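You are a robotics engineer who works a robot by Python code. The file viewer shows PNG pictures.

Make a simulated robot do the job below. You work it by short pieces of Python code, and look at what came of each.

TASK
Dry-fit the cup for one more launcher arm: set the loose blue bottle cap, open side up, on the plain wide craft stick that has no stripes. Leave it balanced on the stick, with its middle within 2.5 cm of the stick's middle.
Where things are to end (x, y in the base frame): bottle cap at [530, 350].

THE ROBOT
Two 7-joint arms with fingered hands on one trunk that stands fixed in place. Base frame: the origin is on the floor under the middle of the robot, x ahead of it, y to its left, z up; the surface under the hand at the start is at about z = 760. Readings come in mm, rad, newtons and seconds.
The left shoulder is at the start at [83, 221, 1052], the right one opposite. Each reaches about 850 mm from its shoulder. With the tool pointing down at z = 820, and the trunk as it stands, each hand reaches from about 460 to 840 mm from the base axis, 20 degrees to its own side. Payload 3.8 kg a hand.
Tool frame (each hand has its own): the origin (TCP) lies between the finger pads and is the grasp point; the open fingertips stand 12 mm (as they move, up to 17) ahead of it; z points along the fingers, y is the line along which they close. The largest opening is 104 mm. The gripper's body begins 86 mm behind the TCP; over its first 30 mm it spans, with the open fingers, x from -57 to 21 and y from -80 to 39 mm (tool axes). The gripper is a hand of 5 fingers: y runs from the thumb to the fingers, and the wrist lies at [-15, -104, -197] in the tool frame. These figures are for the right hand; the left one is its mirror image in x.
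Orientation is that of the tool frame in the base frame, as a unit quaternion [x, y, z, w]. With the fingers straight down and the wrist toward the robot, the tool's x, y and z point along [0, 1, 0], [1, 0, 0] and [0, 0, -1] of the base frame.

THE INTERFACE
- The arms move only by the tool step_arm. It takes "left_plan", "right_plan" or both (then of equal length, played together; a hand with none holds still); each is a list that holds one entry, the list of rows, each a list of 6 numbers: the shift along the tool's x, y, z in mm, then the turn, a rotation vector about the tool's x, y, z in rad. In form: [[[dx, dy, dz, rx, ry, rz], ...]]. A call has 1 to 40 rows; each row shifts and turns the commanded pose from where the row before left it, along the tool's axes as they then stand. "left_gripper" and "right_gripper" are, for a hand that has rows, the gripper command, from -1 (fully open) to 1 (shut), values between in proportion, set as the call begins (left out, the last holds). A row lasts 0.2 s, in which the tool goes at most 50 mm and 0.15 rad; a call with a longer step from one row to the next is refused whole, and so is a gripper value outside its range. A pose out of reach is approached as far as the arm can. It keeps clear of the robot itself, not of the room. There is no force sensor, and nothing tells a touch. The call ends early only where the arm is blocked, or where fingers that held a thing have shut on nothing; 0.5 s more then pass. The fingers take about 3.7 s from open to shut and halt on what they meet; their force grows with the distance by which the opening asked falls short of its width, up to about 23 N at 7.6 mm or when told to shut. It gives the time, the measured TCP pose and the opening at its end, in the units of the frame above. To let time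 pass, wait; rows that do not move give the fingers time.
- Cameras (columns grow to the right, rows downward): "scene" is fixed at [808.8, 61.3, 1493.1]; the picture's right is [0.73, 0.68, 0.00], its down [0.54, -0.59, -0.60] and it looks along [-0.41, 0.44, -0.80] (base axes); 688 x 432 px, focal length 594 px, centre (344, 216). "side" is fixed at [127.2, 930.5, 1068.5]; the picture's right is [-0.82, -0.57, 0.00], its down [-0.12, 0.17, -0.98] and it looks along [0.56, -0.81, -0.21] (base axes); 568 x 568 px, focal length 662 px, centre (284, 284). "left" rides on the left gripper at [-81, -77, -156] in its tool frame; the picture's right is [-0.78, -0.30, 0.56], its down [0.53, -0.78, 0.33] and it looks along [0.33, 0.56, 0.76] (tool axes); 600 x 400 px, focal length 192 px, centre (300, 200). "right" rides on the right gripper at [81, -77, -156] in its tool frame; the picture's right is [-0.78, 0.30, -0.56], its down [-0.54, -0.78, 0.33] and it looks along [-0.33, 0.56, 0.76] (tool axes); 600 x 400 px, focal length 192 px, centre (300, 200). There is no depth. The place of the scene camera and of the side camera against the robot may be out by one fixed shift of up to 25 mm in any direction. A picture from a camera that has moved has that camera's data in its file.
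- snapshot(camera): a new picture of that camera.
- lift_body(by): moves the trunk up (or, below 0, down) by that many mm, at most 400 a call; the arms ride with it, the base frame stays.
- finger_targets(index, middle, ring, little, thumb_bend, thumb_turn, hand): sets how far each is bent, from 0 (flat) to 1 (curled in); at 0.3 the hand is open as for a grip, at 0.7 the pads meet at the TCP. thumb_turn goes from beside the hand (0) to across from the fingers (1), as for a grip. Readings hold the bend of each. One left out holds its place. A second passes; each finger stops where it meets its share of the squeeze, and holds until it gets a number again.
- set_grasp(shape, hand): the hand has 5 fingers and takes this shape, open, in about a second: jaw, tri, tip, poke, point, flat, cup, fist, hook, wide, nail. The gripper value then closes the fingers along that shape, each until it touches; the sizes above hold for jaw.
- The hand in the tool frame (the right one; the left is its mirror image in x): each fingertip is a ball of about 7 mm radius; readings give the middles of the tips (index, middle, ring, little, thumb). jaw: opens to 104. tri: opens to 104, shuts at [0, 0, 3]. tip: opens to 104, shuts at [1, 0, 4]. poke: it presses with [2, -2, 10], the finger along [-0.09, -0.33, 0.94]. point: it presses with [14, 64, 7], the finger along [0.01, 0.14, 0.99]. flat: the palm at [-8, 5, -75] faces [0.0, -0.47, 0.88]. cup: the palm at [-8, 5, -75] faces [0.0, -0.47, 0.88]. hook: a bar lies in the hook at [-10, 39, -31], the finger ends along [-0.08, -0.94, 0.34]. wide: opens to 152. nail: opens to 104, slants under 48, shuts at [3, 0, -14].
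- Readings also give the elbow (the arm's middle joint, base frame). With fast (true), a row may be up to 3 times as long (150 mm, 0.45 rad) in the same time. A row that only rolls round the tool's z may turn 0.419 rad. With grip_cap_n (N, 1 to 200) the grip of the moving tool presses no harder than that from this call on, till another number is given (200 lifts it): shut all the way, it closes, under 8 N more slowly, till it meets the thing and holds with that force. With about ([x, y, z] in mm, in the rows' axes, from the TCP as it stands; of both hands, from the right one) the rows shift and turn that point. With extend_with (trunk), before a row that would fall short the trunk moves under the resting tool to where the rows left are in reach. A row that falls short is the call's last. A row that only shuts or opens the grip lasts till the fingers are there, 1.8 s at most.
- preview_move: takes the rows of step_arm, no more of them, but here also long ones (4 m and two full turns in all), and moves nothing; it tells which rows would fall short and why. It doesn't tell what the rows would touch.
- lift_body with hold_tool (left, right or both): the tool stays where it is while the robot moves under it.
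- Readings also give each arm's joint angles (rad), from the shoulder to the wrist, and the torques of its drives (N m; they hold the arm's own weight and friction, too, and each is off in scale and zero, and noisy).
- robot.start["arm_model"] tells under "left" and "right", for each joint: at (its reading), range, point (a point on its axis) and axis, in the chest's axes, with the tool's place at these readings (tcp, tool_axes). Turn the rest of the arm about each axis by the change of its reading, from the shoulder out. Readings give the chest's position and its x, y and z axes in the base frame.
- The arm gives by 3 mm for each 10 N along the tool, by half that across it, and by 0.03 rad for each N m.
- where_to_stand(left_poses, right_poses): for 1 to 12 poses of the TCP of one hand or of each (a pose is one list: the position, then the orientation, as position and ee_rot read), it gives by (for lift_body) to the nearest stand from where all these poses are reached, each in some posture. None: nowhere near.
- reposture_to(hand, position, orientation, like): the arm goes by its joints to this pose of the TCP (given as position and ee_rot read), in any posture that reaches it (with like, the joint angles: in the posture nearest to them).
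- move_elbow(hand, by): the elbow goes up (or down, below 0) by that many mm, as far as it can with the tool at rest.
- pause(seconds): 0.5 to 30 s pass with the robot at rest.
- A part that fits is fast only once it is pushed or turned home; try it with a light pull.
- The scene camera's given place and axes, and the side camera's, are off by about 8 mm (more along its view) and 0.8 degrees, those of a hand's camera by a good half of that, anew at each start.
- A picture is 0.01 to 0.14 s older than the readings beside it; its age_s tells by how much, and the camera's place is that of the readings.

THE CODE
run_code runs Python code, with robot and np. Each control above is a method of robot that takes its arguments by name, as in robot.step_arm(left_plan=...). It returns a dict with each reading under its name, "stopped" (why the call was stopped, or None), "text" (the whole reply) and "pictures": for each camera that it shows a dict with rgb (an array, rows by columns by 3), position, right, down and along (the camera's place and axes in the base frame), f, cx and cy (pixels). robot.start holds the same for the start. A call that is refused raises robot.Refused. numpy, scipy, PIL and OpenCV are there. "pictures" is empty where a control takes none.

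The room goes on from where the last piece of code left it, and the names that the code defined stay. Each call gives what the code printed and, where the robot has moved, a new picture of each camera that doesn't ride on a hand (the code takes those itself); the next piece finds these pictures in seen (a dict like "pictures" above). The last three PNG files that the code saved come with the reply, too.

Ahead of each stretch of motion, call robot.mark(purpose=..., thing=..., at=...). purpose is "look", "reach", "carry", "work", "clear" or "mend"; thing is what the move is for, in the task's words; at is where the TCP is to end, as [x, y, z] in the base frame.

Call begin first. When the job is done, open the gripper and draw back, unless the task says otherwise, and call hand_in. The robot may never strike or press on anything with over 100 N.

Request:
begin()

```text
The code runs in /workdir/runs/start0.
clock: 0.0
left_position: [356.8, 434.6, 933.8]
left_ee_rot: [0.707, 0.707, 0.0, 0.0]
left_finger_gap: 103.7
left_shape: jaw
left_bend: [0.3, 0.3, 0.3, 0.3, 0.3, 0.97]
left_fingertips: [[-5.3, 57.8, 3.1], [10.9, 59.1, 3.6], [28.3, 59.3, 0.2], [43.0, 57.0, -18.5], [0.2, -59.2, 2.3]]
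left_joint angles: [-0.208, 0.888, 1.15, 2.351, 1.33, -1.73, 0.14]
left_joint torques: [3.11, 9.21, 4.68, 1.8, -0.07, 0.69, 0.0]
left_elbow: [21.1, 463.5, 903.2]
right_position: [491.2, 88.7, 939.3]
right_ee_rot: [0.707, 0.707, 0.0, 0.0]
right_finger_gap: 103.5
right_shape: jaw
right_bend: [0.3, 0.3, 0.3, 0.3, 0.3, 0.97]
right_fingertips: [[6.0, 58.5, 3.4], [-11.0, 58.8, 3.7], [-28.3, 58.7, -0.1], [-42.5, 56.4, -19.0], [-0.4, -58.8, 1.4]]
right_joint angles: [2.142, 0.215, -1.602, 1.801, -1.913, 1.546, -1.545]
right_joint torques: [15.01, 1.48, 6.87, -2.16, -0.79, -0.06, 0.0]
right_elbow: [362.7, -252.5, 1140.9]
trunk travel left (down, up): [-141.0, 315.0]
chest position: [44.2, 0.9, 1061.9]
chest axes: [[0.9665, 0.0004, -0.2568], [-0.0004, 1.0, -0.0001], [0.2568, 0.0002, 0.9665]]
at 0 s; pictures: scene, side
```

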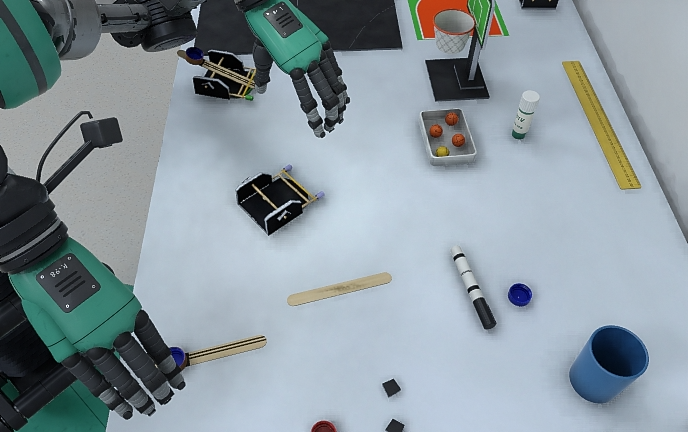

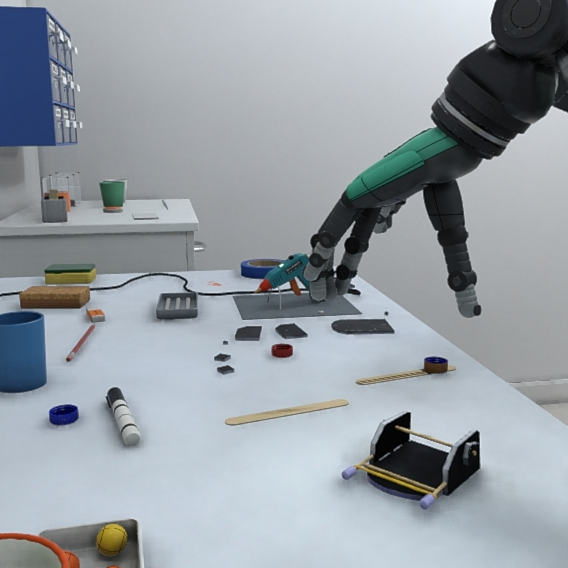

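```python
from PIL import Image
import pickle
print(robot.start.keys())
P=dict(robot.start['pictures'])
for c in ['left','right']:
    r=robot.snapshot(camera=c)
    P[c]=r['pictures'][c]
for k,p in P.items():
    print(k,{a:b for a,b in p.items() if a!='rgb'})
    Image.fromarray(p['rgb']).save(f'{k}0.png')
print(robot.start['arm_model'])
def crop(p,box,s,name):
    im=Image.fromarray(p['rgb']).crop(box); im=im.resize((im.width*s,im.height*s),Image.BICUBIC); im.save(name); return im
crop(P['scene'],(270,230,560,340),4,'sc.png')
```

```text
dict_keys(['stopped', 'text', 'clock', 'left_position', 'left_ee_rot', 'left_finger_gap', 'left_shape', 'left_bend', 'left_fingertips', 'left_joint angles', 'left_joint torques', 'left_elbow', 'right_position', 'right_ee_rot', 'right_finger_gap', 'right_shape', 'right_bend', 'right_fingertips', 'right_joint angles', 'right_joint torques', 'right_elbow', 'trunk travel left (down, up)', 'chest position', 'chest axes', 'pictures', 'arm_model'])
scene {'position': array([ 808.8,   61.3, 1493.1]), 'right': array([0.734 , 0.6792, 0.    ]), 'down': array([ 0.5416, -0.5853, -0.6035]), 'along': array([-0.4099,  0.4429, -0.7974]), 'f': 593.5, 'cx': 344.0, 'cy': 216.0, 'age_s': 0.104}
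right {'position': array([ 413.9,  169.8, 1094.3]), 'right': array([ 0.2978, -0.7755,  0.5568]), 'down': array([-0.7755, -0.5366, -0.3326]), 'along': array([ 0.5568, -0.3328, -0.7611]), 'f': 192.2, 'cx': 300.0, 'cy': 200.0, 'age_s': 0.108}
left {'position': array([ 282.3,  352.3, 1089.2]), 'right': array([-0.2954, -0.7771, -0.5558]), 'down': array([-0.7773,  0.5338, -0.3332]), 'along': array([ 0.5556,  0.3335, -0.7616]), 'f': 192.2, 'cx': 300.0, 'cy': 200.0, 'age_s': 0.126}
side {'position': array([ 127.2,  930.5, 1068.5]), 'right': array([-0.8233, -0.5676,  0.    ]), 'down': array([-0.118 ,  0.1711, -0.9782]), 'along': array([ 0.5552, -0.8054, -0.2078]), 'f': 662.0, 'cx': 284.0, 'cy': 284.0, 'age_s': 0.105}
{'left': {'at': [-0.20822, 0.88872, 1.15087, 2.35166, 1.33081, -1.72997, 0.1398], 'range': [[-1.15192, 2.96706], [-0.40143, 2.56563], [-2.56563, 2.56563], [0.03491, 2.51327], [-2.86234, 2.86234], [-2.00713, 2.00713], [-3.00197, 3.00197]], 'point': [[39.7, 151.9, 0.2], [39.7, 221.0, 0.2], [28.3, 289.0, -53.8], [17.8, 464.7, -161.8], [76.6, 478.5, -71.1], [183.5, 447.9, 122.2], [226.7, 447.9, 88.3]], 'axis': [[0.0, -1.0, -0.0001], [0.9784, 0.0001, -0.2065], [0.1302, -0.7763, 0.6167], [0.8281, -0.2569, -0.4982], [-0.4789, 0.1376, -0.867], [-0.086, -0.9902, -0.1096], [-0.7867, 0.0, 0.6174]], 'slides': [False, False, False, False, False, False, False], 'tcp': [335.0, 432.9, -41.6], 'tool_axes': [[0.0, 1.0, 0.0], [0.9665, 0.0, 0.2567], [0.2567, 0.0, -0.9665]]}, 'right': {'at': [2.14117, 0.2138, -1.60274, 1.80188, -1.91288, 1.54723, -1.54427], 'range': [[-1.15192, 2.96706], [-0.40143, 2.56563], [-2.56563, 2.56563], [0.03491, 2.51327], [-2.86234, 2.86234], [-2.00713, 2.00713], [-3.00197, 3.00197]], 'point': [[39.7, -152.2, 0.2], [39.7, -221.2, 0.2], [111.7, -239.8, 46.4], [285.6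, -254.3, 156.9], [310.9, -148.9, 169.0], [311.3, 73.9, 161.1], [354.6, 74.0, 127.1]], 'axis': [[0.0, -1.0, -0.0001], [0.5401, 0.0001, -0.8416], [0.8224, -0.2123, 0.5278], [-0.5341, 0.031, 0.8448], [0.0021, 0.9994, -0.0354], [-0.6172, -0.0265, -0.7863], [0.7866, 0.0001, -0.6175]], 'slides': [False, False, False, False, False, False, False], 'tcp': [462.9, 89.0, -2.8], 'tool_axes': [[-0.0001, 1.0, 0.0], [0.9665, 0.0001, 0.2566], [0.2566, 0.0001, -0.9665]]}}
at 0 s; pictures: left0.png, side0.png, sc.png
```

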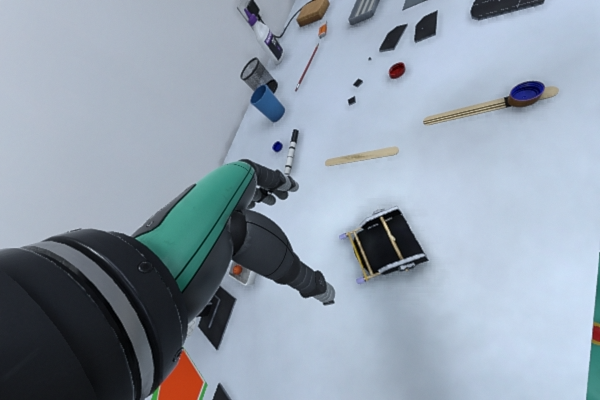

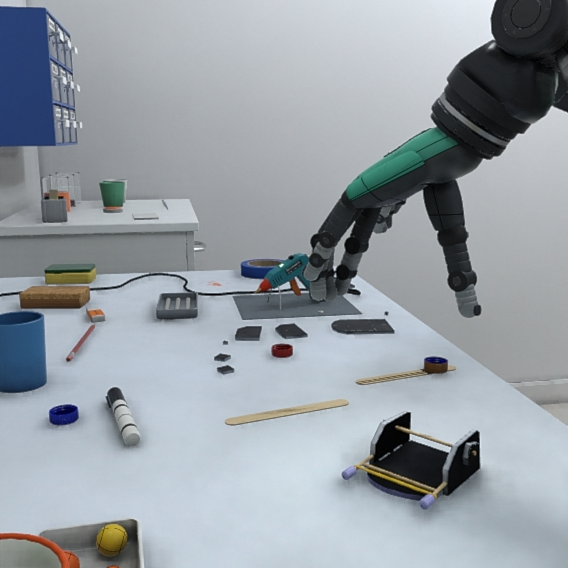

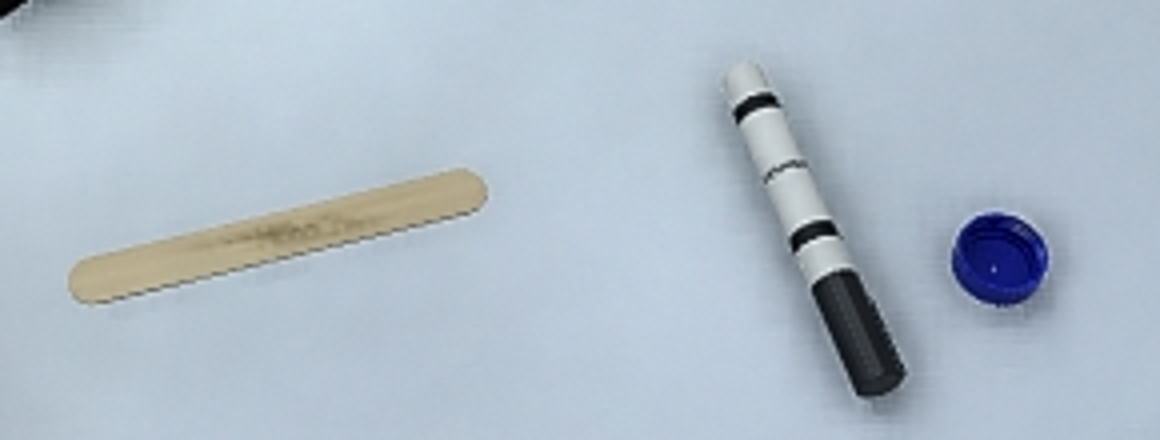

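```python
crop(P['side'],(30,370,370,460),4,'sd.png')
crop(P['left'],(250,110,420,200),7,'lf.png')
crop(P['right'],(0,0,600,400),2,'rt.png')
```

```text
at 0 s; pictures: sd.png, lf.png, rt.png
```

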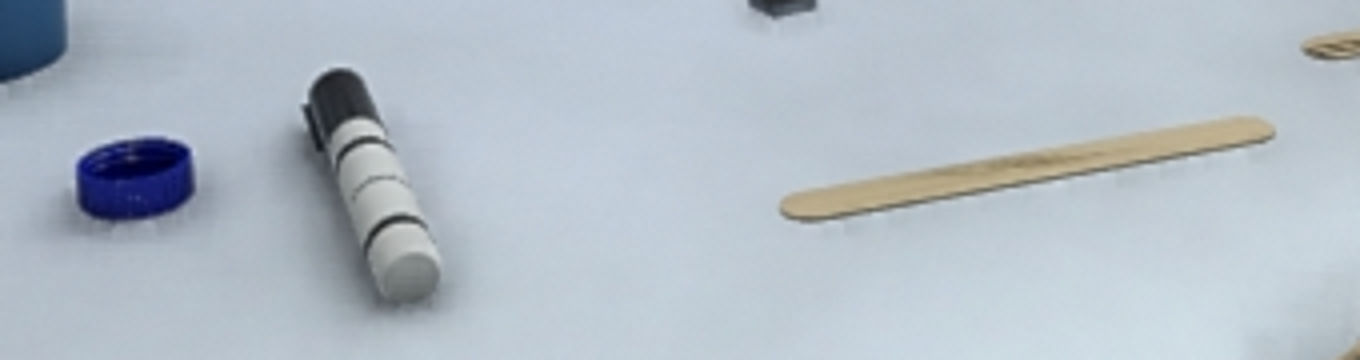

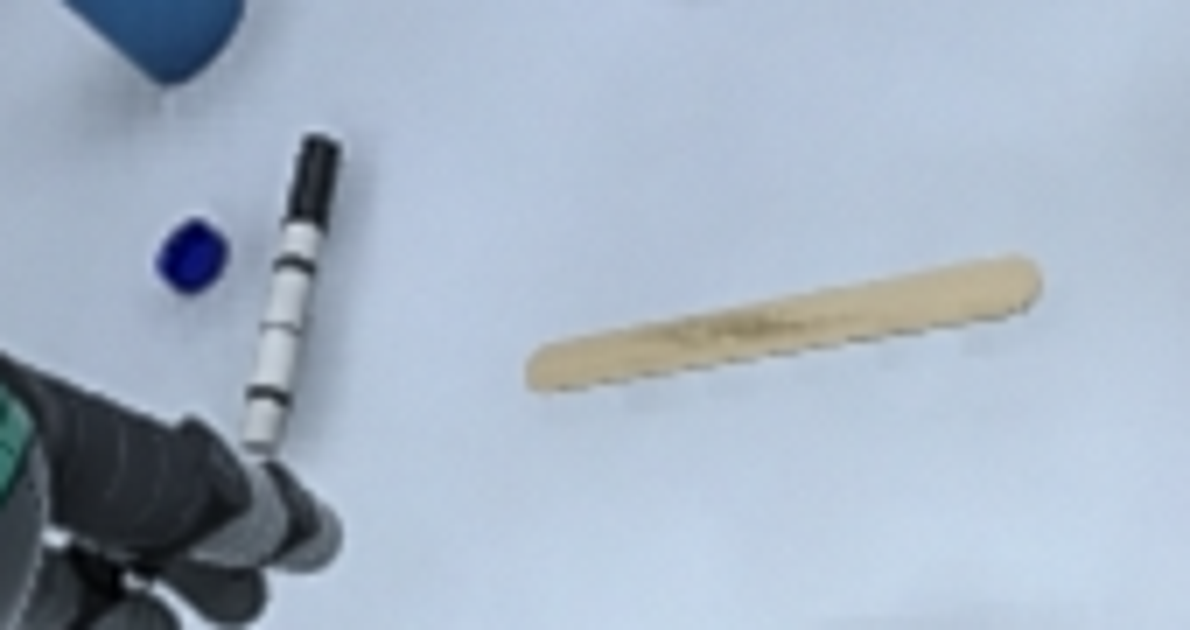

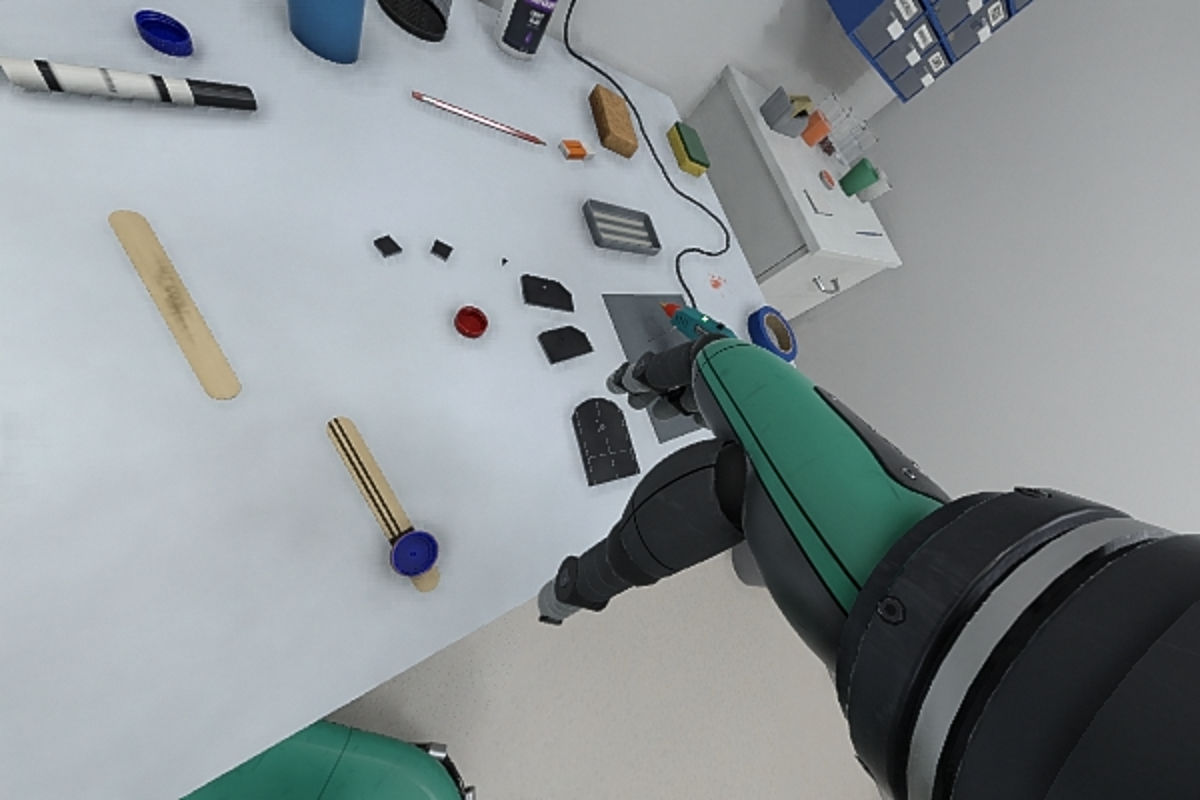

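```python
from scipy.spatial.transform import Rotation as R
from scipy.optimize import least_squares
def ray(p,uv):
    d=p['along']+p['right']*(uv[0]-p['cx'])/p['f']+p['down']*(uv[1]-p['cy'])/p['f']
    return np.array(p['position'],float),d/np.linalg.norm(d)
def onz(p,uv,z):
    o,d=ray(p,uv); return o+d*(z-o[2])/d[2]
def proj(p,X):
    v=np.asarray(X,float)-p['position']; z=v@p['along']
    return np.stack([p['cx']+p['f']*(v@p['right'])/z,p['cy']+p['f']*(v@p['down'])/z],-1)
def tri(rs):
    A=np.zeros((3,3));b=np.zeros(3)
    for o,d in rs:
        M=np.eye(3)-np.outer(d,d);A+=M;b+=M@o
    X=np.linalg.solve(A,b)
    return X,[round(float(np.linalg.norm(np.cross(X-o,d))),1) for o,d in rs]
np.set_printoptions(precision=3,suppress=True)
F={'sn':{'scene':(287,301),'side':(349,401.7),'left':(399,150),'right':(115,199)},
'sf':{'scene':(392,276.75),'side':(225,422.2),'left':(325.1,163.3),'right':(59,105.3)},
'cap':{'scene':(520,294.5),'side':(63.75,414.5),'left':(277.6,146.6),'right':(82,16.5)}}
for n,f in F.items():
    print(n,tri([ray(P[c],u) for c,u in f.items()]),tri([ray(P[c],f[c]) for c in ['left','right']]),tri([ray(P[c],f[c]) for c in ['scene','side']]))
    for c,u in f.items(): print('   ',c,onz(P[c],u,766 if n=='cap' else 762))
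crop(P['left'],(330,50,570,140),5,'lf.png')
crop(P['right'],(150,100,270,310),5,'rt.png')
crop(P['side'],(200,320,470,400),5,'sd.png')
```

```text
sn (array([481.495, 285.872, 772.823]), [14.2, 2.4, 1.2, 12.2]) (array([487.572, 279.945, 758.562]), [3.2, 3.2]) (array([477.672, 297.659, 775.686]), [4.6, 4.6])
    scene [475.584 304.366 762.   ]
    side [491.242 263.483 762.   ]
    left [488.468 282.299 762.   ]
    right [484.241 276.634 762.   ]
sf (array([561.197, 411.823, 769.086]), [16.6, 2.8, 5.6, 12.5]) (array([562.56 , 405.863, 760.348]), [3.3, 3.3]) (array([559.13 , 423.475, 776.56 ]), [4.7, 4.7])
    scene [557.69  433.941 762.   ]
    side [576.48  395.556 762.   ]
    left [564.866 407.539 762.   ]
    right [558.962 401.696 762.   ]
cap (array([711.406, 505.591, 772.398]), [18.0, 5.1, 8.0, 13.4]) (array([712.2  , 498.746, 763.71 ]), [2.8, 2.8]) (array([708.195, 515.889, 782.924]), [4.9, 4.9])
    scene [708.839 531.183 766.   ]
    side [735.665 490.432 766.   ]
    left [713.406 499.797 766.   ]
    right [706.876 493.218 766.   ]
at 0 s; pictures: lf.png, rt.png, sd.png
```

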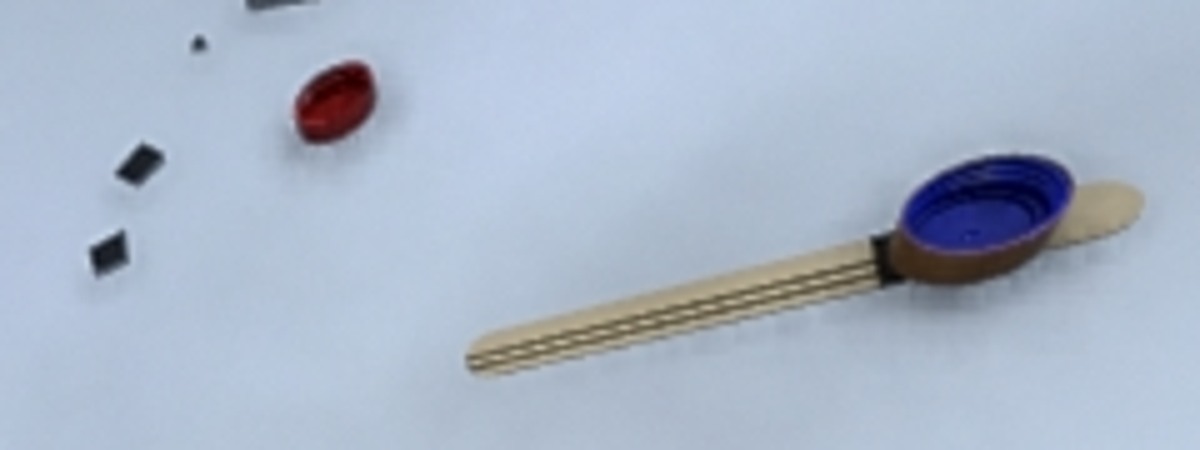

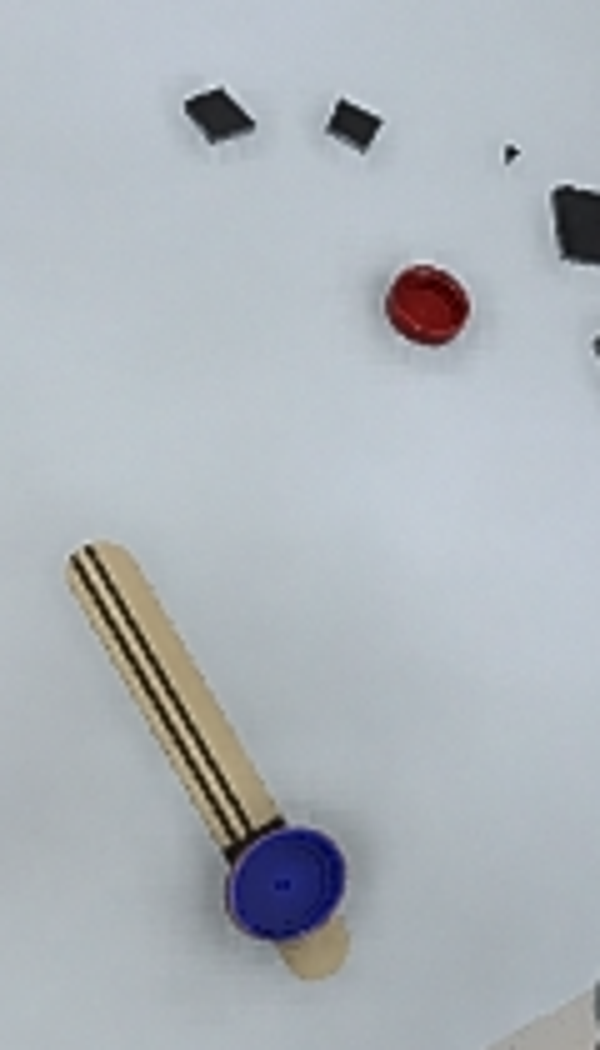

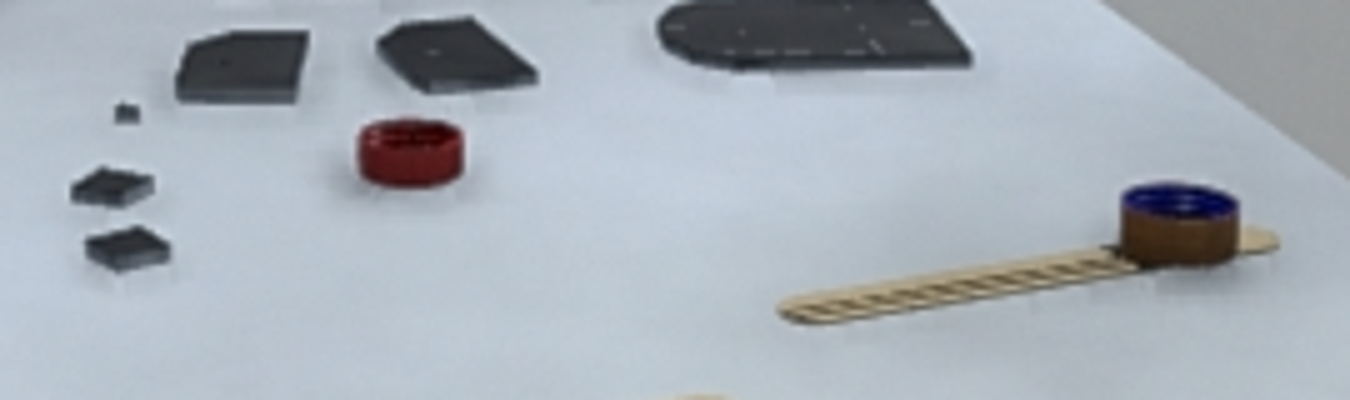

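```python
F.update({
'red':{'side':(200+411/5,320+152/5),'left':(330+336/5,50+102/5),'right':(150+428/5,100+305/5)},
'sq1':{'scene':(391.5,386.5),'side':(200+128/5,320+245/5),'left':(330+110/5,50+254/5),'right':(150+219/5,100+116/5)},
'sq2':{'side':(200+112/5,320+184/5),'left':(330+140/5,50+165/5),'right':(150+354/5,100+126/5)},
'st':{'scene':(266.5,341),'side':(200+779/5,320+312/5),'left':(330+465/5,50+360/5),'right':(150+88/5,100+542/5)},
'c2':{'side':(200+1180/5,320+200/5),'left':(330+988/5,50+204/5),'right':(150+286/5,100+884/5)},
})
def corr(p,dt,dr):
    q=dict(p);M=R.from_rotvec(dr).as_matrix()
    q['position']=p['position']+dt
    for k in ['right','down','along']: q[k]=M@p[k]
    return q
cams=['scene','side','left','right'];names=list(F)
def unpack(x):
    sh=x[:3];C={}
    for i,c in enumerate(cams):
        v=x[3+6*i:9+6*i]; C[c]=corr(P[c],v[:3]+(sh if i<2 else 0),v[3:])
    return C,{n:x[27+3*i:30+3*i] for i,n in enumerate(names)}
def res(x):
    C,X=unpack(x);r=list(x[:3]/14)
    for i,c in enumerate(cams):
        v=x[3+6*i:9+6*i]; s=1 if i<2 else .55
        r+=list(v[:3]/(5*s))+list(v[3:]/(0.009*s))
    for n in names:
        for c,u in F[n].items(): r+=list((proj(C[c],X[n])-u)/0.6)
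    r+=[(X['sn'][2]-X['sf'][2])/.3,(X['sn'][2]-X['st'][2])/.5,(X['cap'][2]-X['sn'][2]-4.5)/1,(X['red'][2]-X['sn'][2]-4.5)/1,(X['sn'][2]-761.5)/4]
    return np.array(r)
x0=np.r_[np.zeros(27),np.concatenate([onz(P['left'],F[n]['left'],763) for n in names])]
s=least_squares(res,x0,x_scale='jac');C,X=unpack(s.x);print(s.cost,s.x[:3],s.x[3:27].reshape(4,6));print(X)
print('marker',onz(C['scene'],(455.5,248),769),onz(C['scene'],(490,325),769))
print('mug base',onz(C['scene'],(597,377),760),'top',onz(C['scene'],(619,351),850))
print('frame',onz(C['scene'],(321,196),775),onz(C['scene'],(268,235),760),onz(C['scene'],(300,203),800))
def Rtool(yaw):
    return R.from_euler('z',yaw,degrees=True)*R.from_quat([.70710678,.70710678,0,0])
def rows_to(p0,R0,poses):
    rows=[];p=np.array(p0,float);Rc=R0
    for q,Rn in poses:
        rows.append(list(map(float,np.r_[Rc.inv().apply(np.array(q,float)-p),(Rc.inv()*Rn).as_rotvec()])));p=np.array(q,float);Rc=Rn
    return rows
p0=np.array(robot.start['left_position']);R0=R.from_quat(robot.start['left_ee_rot'])
for yaw in [0,15,30]:
    r=robot.preview_move(left_plan=[rows_to(p0,R0,[([712,498,840],Rtool(yaw)),([712,498,775],Rtool(yaw)),([712,498,820],Rtool(yaw)),([526,344,820],Rtool(yaw)),([526,344,777],Rtool(yaw))])])
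    print(yaw,r['text'])
```

```text
12.979460518200133 [  7.626 -14.893 -16.387] [[-1.259 -1.445 -3.667 -0.003  0.003 -0.   ]
 [ 2.232 -0.455  1.577  0.002  0.006  0.006]
 [-2.374 -0.594  0.272  0.001  0.    -0.001]
 [ 2.08   1.169  2.073  0.002 -0.003 -0.   ]]
{'sn': array([487.894, 280.587, 757.876]), 'sf': array([566.465, 408.553, 757.804]), 'cap': array([715.82 , 501.62 , 762.439]), 'red': array([649.757, 184.595, 763.124]), 'sq1': array([669.754, 284.11 , 760.538]), 'sq2': array([705.275, 248.552, 760.364]), 'st': array([509.948, 222.937, 757.891]), 'c2': array([445.876, 123.199, 772.744])}
marker [607.463 500.119 769.   ] [712.674 432.374 769.   ]
mug base [850.208 468.042 760.   ] top [849.029 458.879 850.   ]
frame [402.964 435.446 775.   ] [388.078 337.949 760.   ] [404.421 391.535 800.   ]
0 every row is in reach
left fingertips at the last pose, as now bent (base frame): [[585.0, 336.0, 776.0], [586.0, 353.0, 775.0], [587.0, 370.0, 779.0], [584.0, 385.0, 798.0], [468.0, 342.0, 777.0]]
15 every row is in reach
left fingertips at the last pose, as now bent (base frame): [[585.0, 352.0, 776.0], [581.0, 368.0, 775.0], [578.0, 385.0, 779.0], [571.0, 399.0, 798.0], [470.0, 327.0, 777.0]]
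30 every row is in reach
left fingertips at the last pose, as now bent (base frame): [[580.0, 366.0, 776.0], [573.0, 381.0, 775.0], [565.0, 397.0, 779.0], [555.0, 408.0, 798.0], [476.0, 313.0, 777.0]]
at 0 s; pictures: scene, side
```

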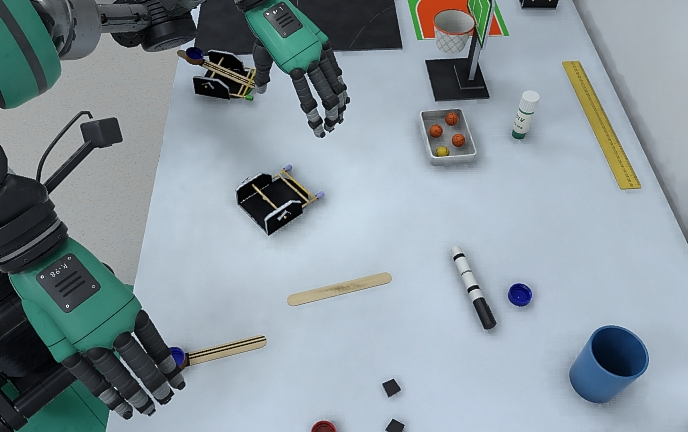

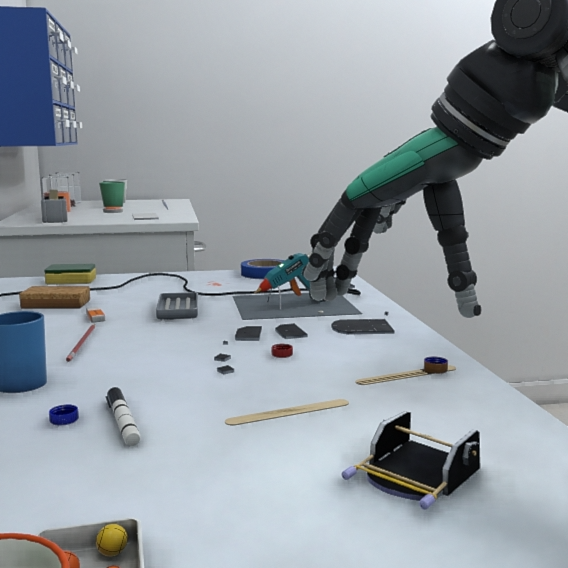

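```python
def show(r):
    for k in ['stopped','clock','left_position','left_ee_rot','left_finger_gap','left_bend','left_fingertips','left_joint angles','left_joint torques','left_elbow','chest position']: print(k,r[k])
def gv(gap): return 1-2*gap/104
def ease(n):
    t=np.arange(1,n+1)/n; return (1-np.cos(np.pi*t))/2
cmd=p0.copy();RT=Rtool(0);Rc=R0
def go(pts,**kw):
    global cmd,Rc
    r=robot.step_arm(left_plan=[rows_to(cmd,Rc,[(q,RT) for q in pts])],**kw)
    cmd=np.array(pts[-1],float);Rc=RT
    return r
def line(a,b,n): 
    a=np.array(a,float);b=np.array(b,float);return [a+(b-a)*t for t in ease(n)]
H=np.array([714,498,822.])
robot.mark(purpose='reach',thing='loose blue bottle cap',at=[714,498,775])
r=robot.set_grasp(shape='tri',hand='left');show(r)
ctrl=np.array([660,488,900.])
pts=[(1-t)**2*p0+2*t*(1-t)*ctrl+t*t*H for t in ease(16)]
print(np.linalg.norm(np.diff(np.vstack([p0,pts]),axis=0),axis=1))
r1=go(pts,left_gripper=gv(54));show(r1)
Q1={c:robot.snapshot(camera=c)['pictures'][c] for c in cams}
crop(Q1['left'],(0,0,600,400),2,'lf.png');crop(Q1['right'],(0,0,600,400),2,'rt.png')
```

```text
stopped None
clock 0.9
left_position [356.9, 434.5, 933.9]
left_ee_rot [0.707, 0.707, 0.0, 0.0]
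left_finger_gap 101.9
left_bend [0.31, 0.3, 0.93, 0.92, 0.3, 0.97]
left_fingertips [[-9.2, 57.8, 3.5], [9.1, 58.6, 4.2], [25.6, -5.8, -51.9], [37.2, -8.7, -56.3], [0.2, -59.2, 2.3]]
left_joint angles [-0.208, 0.888, 1.152, 2.353, 1.33, -1.73, 0.14]
left_joint torques [2.86, 9.21, 4.89, 1.98, -0.02, 0.64, -0.05]
left_elbow [21.1, 463.5, 903.2]
chest position [44.1, 0.8, 1061.9]
[ 5.928 17.29  27.23  34.994 40.094 42.356 41.924 39.222 34.871 29.579
 24.012 18.677 13.841  9.525  5.586  1.843]
stopped None
clock 4.7
left_position [715.0, 496.4, 822.7]
left_ee_rot [0.707, 0.707, 0.0, 0.0]
left_finger_gap 53.1
left_bend [0.49, 0.49, 0.95, 0.96, 0.5, 1.0]
left_fingertips [[-8.8, 33.4, 4.3], [8.4, 34.4, 3.8], [25.2, -6.7, -55.0], [35.3, -8.3, -61.5], [0.2, -35.6, 3.5]]
left_joint angles [-1.1, 2.334, 0.873, 0.705, 2.285, -0.723, -0.319]
left_joint torques [16.26, 1.78, 4.35, -2.88, 0.16, 0.67, 0.06]
left_elbow [301.6, 417.1, 1075.9]
chest position [44.4, 0.9, 1061.4]
at 5 s; pictures: scene, side, lf.png, rt.png
```

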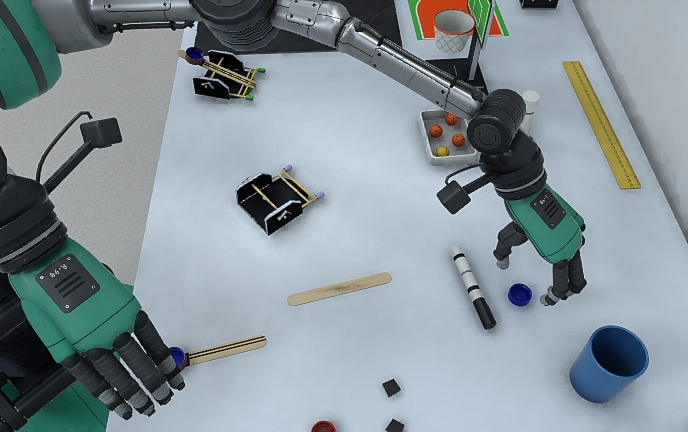

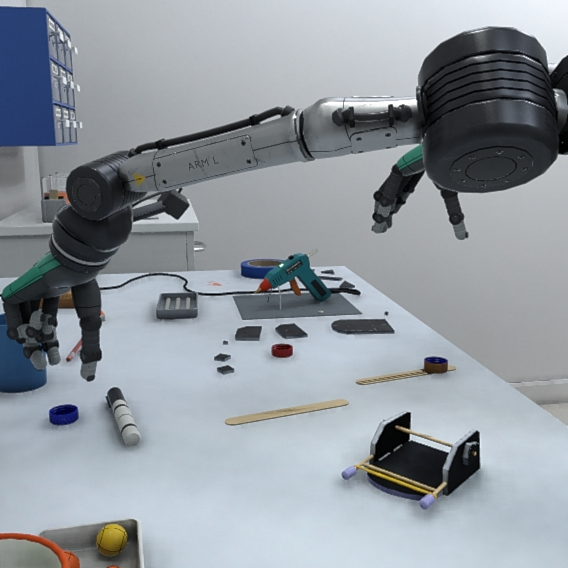

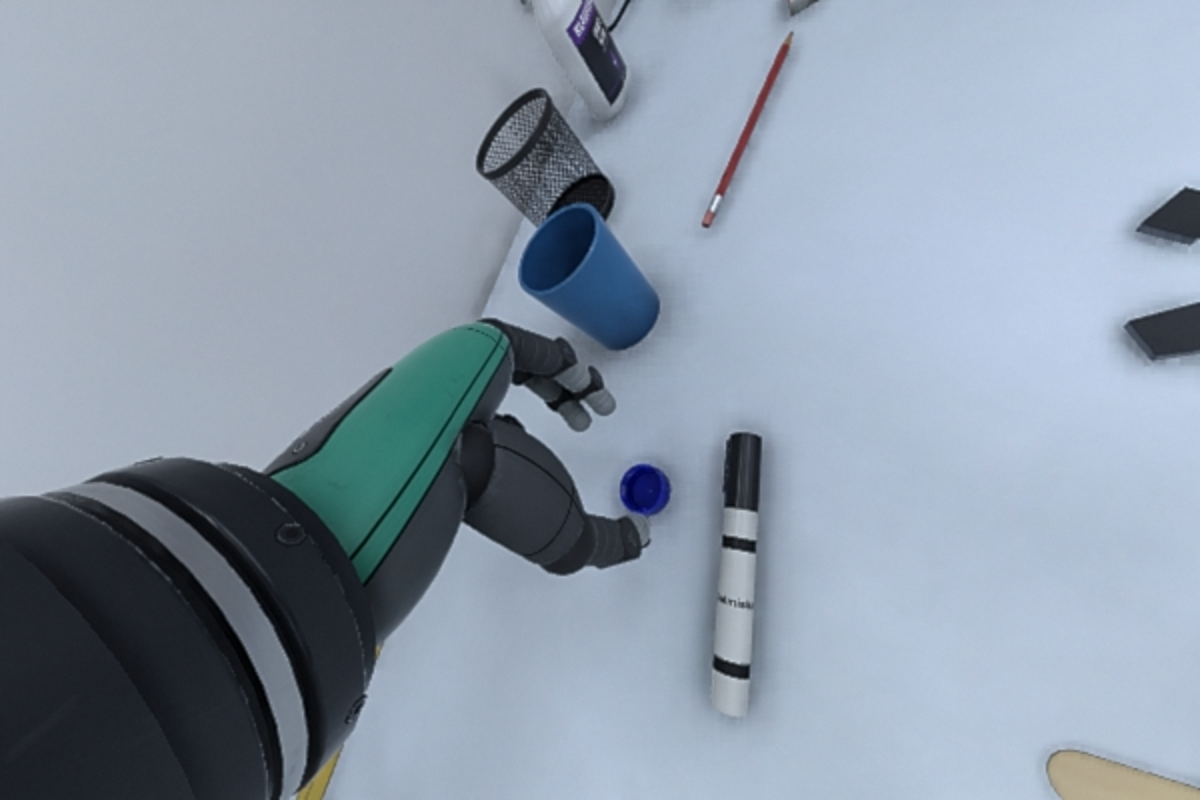

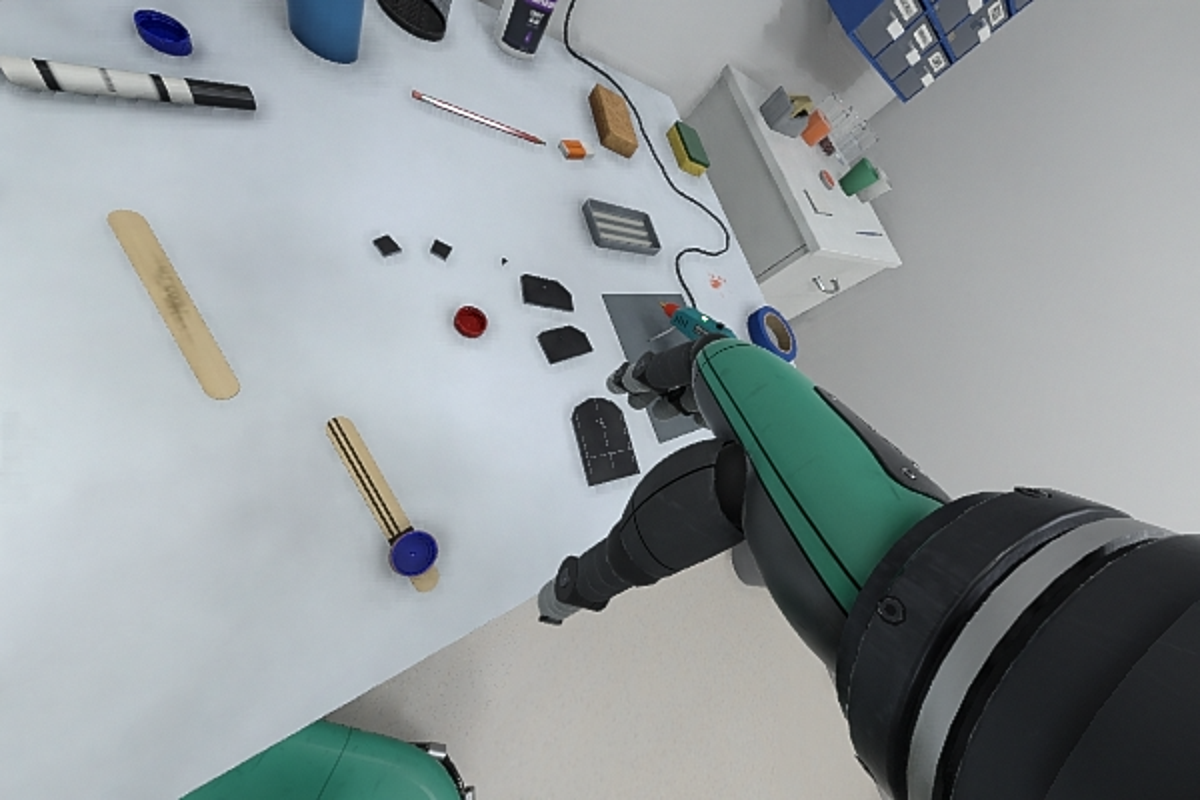

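```python
from PIL import ImageDraw
def tips(r): return np.array(r['left_position'])+R.from_quat(r['left_ee_rot']).apply(np.array(r['left_fingertips']))
def over(p,pc,box,s,name,balls=(),curves=()):
    im=crop(p,box,s,name);d=ImageDraw.Draw(im)
    for b in balls:
        v=b-pc['position'];v/=np.linalg.norm(v);a=np.cross(v,[0,0,1.]);a/=np.linalg.norm(a);c=np.cross(v,a)
        th=np.linspace(0,2*np.pi,30);u=(proj(pc,b+7*(np.outer(np.cos(th),a)+np.outer(np.sin(th),c)))-box[:2])*s
        d.line([tuple(x) for x in u],fill='red')
    for cv in curves:
        u=(proj(pc,cv)-box[:2])*s;d.line([tuple(x) for x in u],fill='yellow')
    im.save(name)
def circ(c,r):
    th=np.linspace(0,2*np.pi,60);return np.array(c)+r*np.c_[np.cos(th),np.sin(th),0*th]
T=tips(r1);print(T)
cv=[circ(X['cap']+[0,0,6],15),circ(X['cap']-[0,0,6],15)]
print({a:b for a,b in Q1['left'].items() if a!='rgb'})
over(Q1['scene'],C['scene'],(480,235,600,325),9,'sc.png',T[[0,1,4]],cv)
over(Q1['side'],C['side'],(10,330,150,450),8,'sd.png',T[[0,1,4]],cv)
over(Q1['left'],Q1['left'],(260,170,390,290),8,'lf.png',T[[0,1,4]],cv)
```

```text
[[748.4 487.6 818.4]
 [749.4 504.8 818.9]
 [708.3 521.6 877.7]
 [706.7 531.7 884.2]
 [679.4 496.6 819.2]]
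{'position': array([638.3, 415.2, 977.2]), 'right': array([-0.297, -0.776, -0.556]), 'down': array([-0.777,  0.535, -0.331]), 'along': array([ 0.555,  0.334, -0.762]), 'f': 192.2, 'cx': 300.0, 'cy': 200.0, 'age_s': 0.11}
at 5 s; pictures: sc.png, sd.png, lf.png
```

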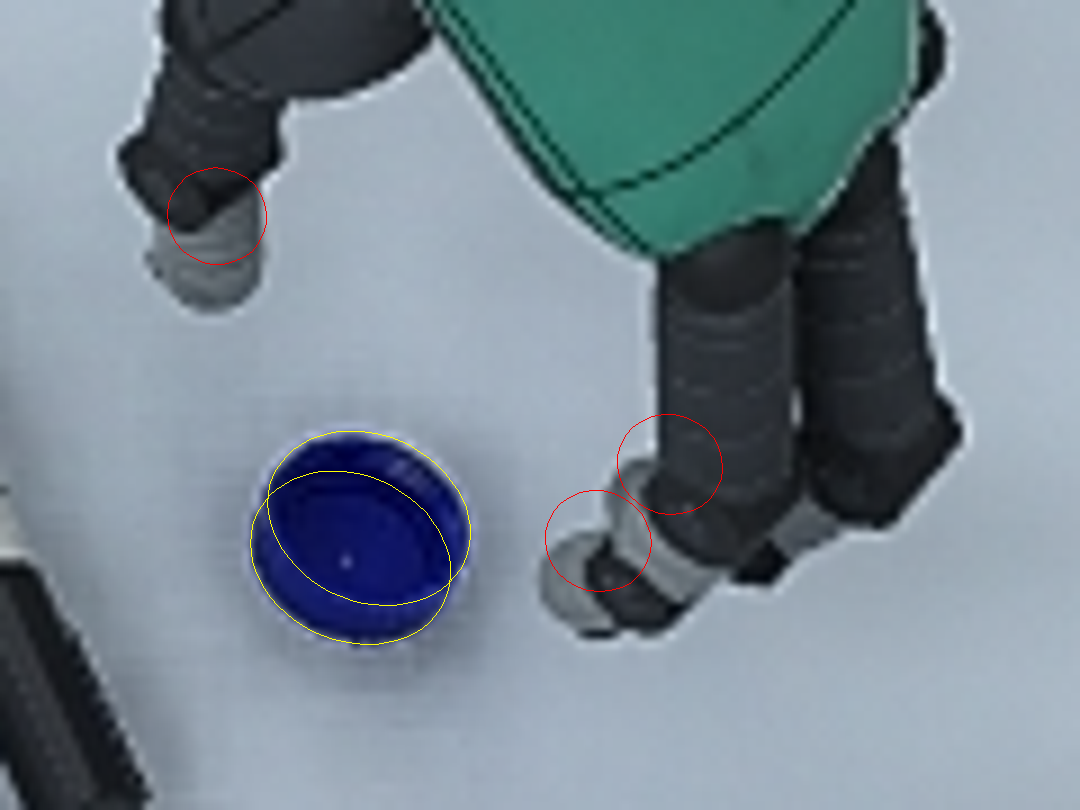

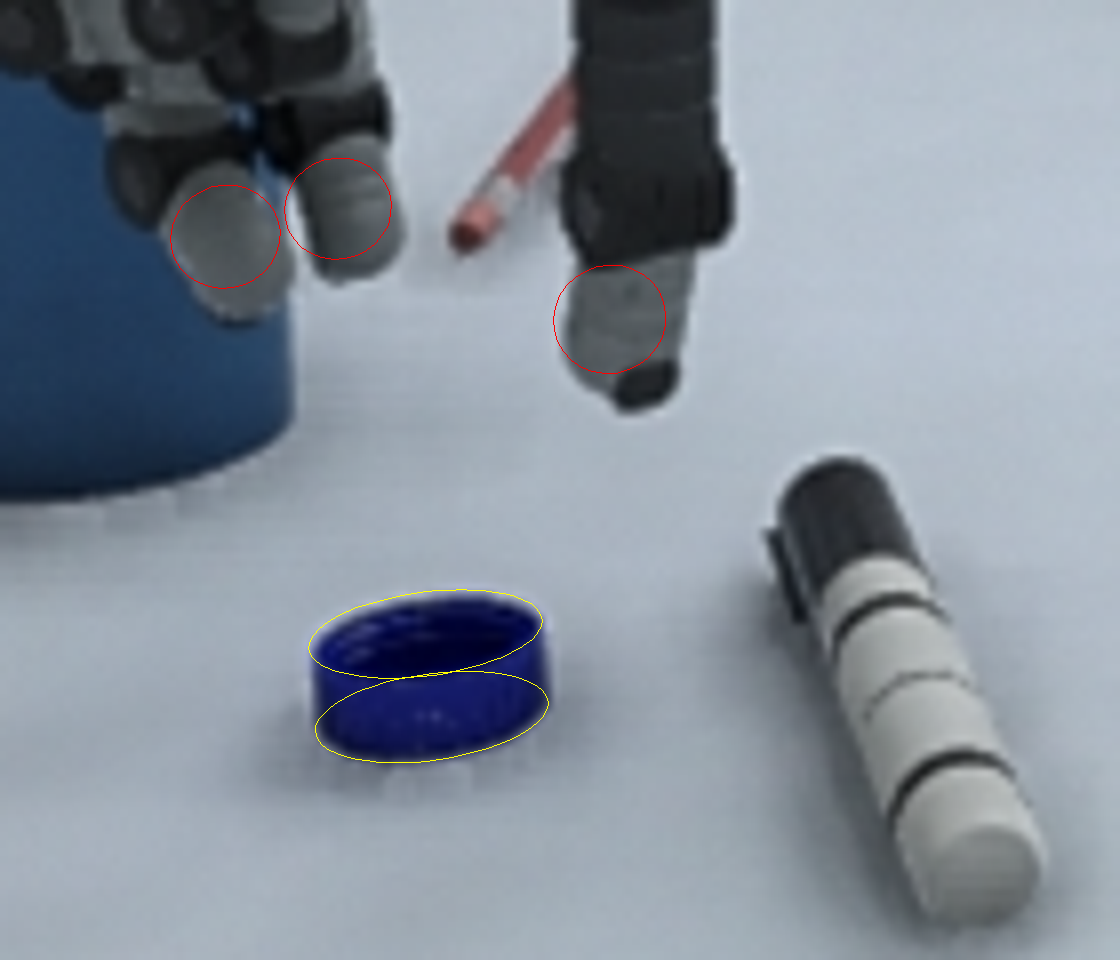

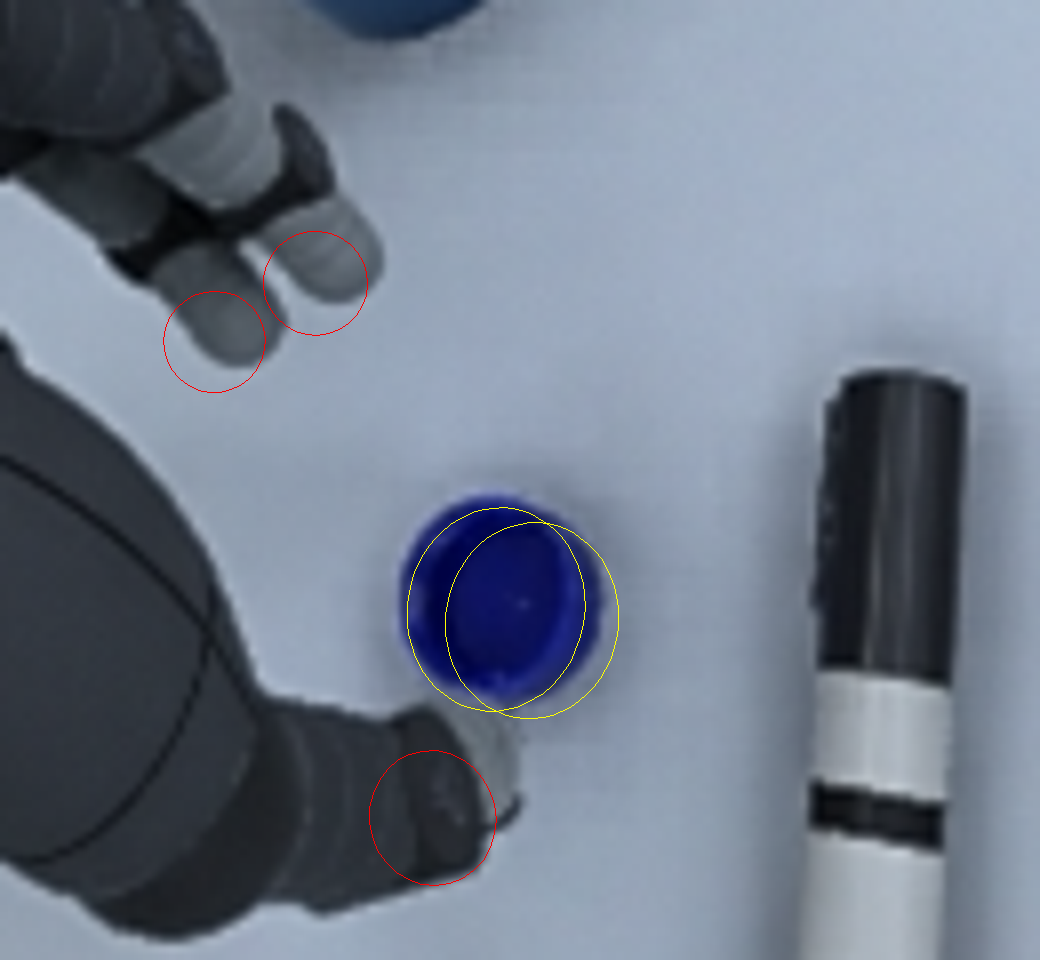

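```python
T0=tips(robot.start)
over(P['scene'],C['scene'],(240,50,360,150),9,'sc.png',T0)
over(P['side'],C['side'],(290,190,500,330),6,'sd.png',T0)
over(P['left'],P['left'],(250,160,350,320),7,'lf.png',T0)
```

```text
at 5 s; pictures: sc.png, sd.png, lf.png
```

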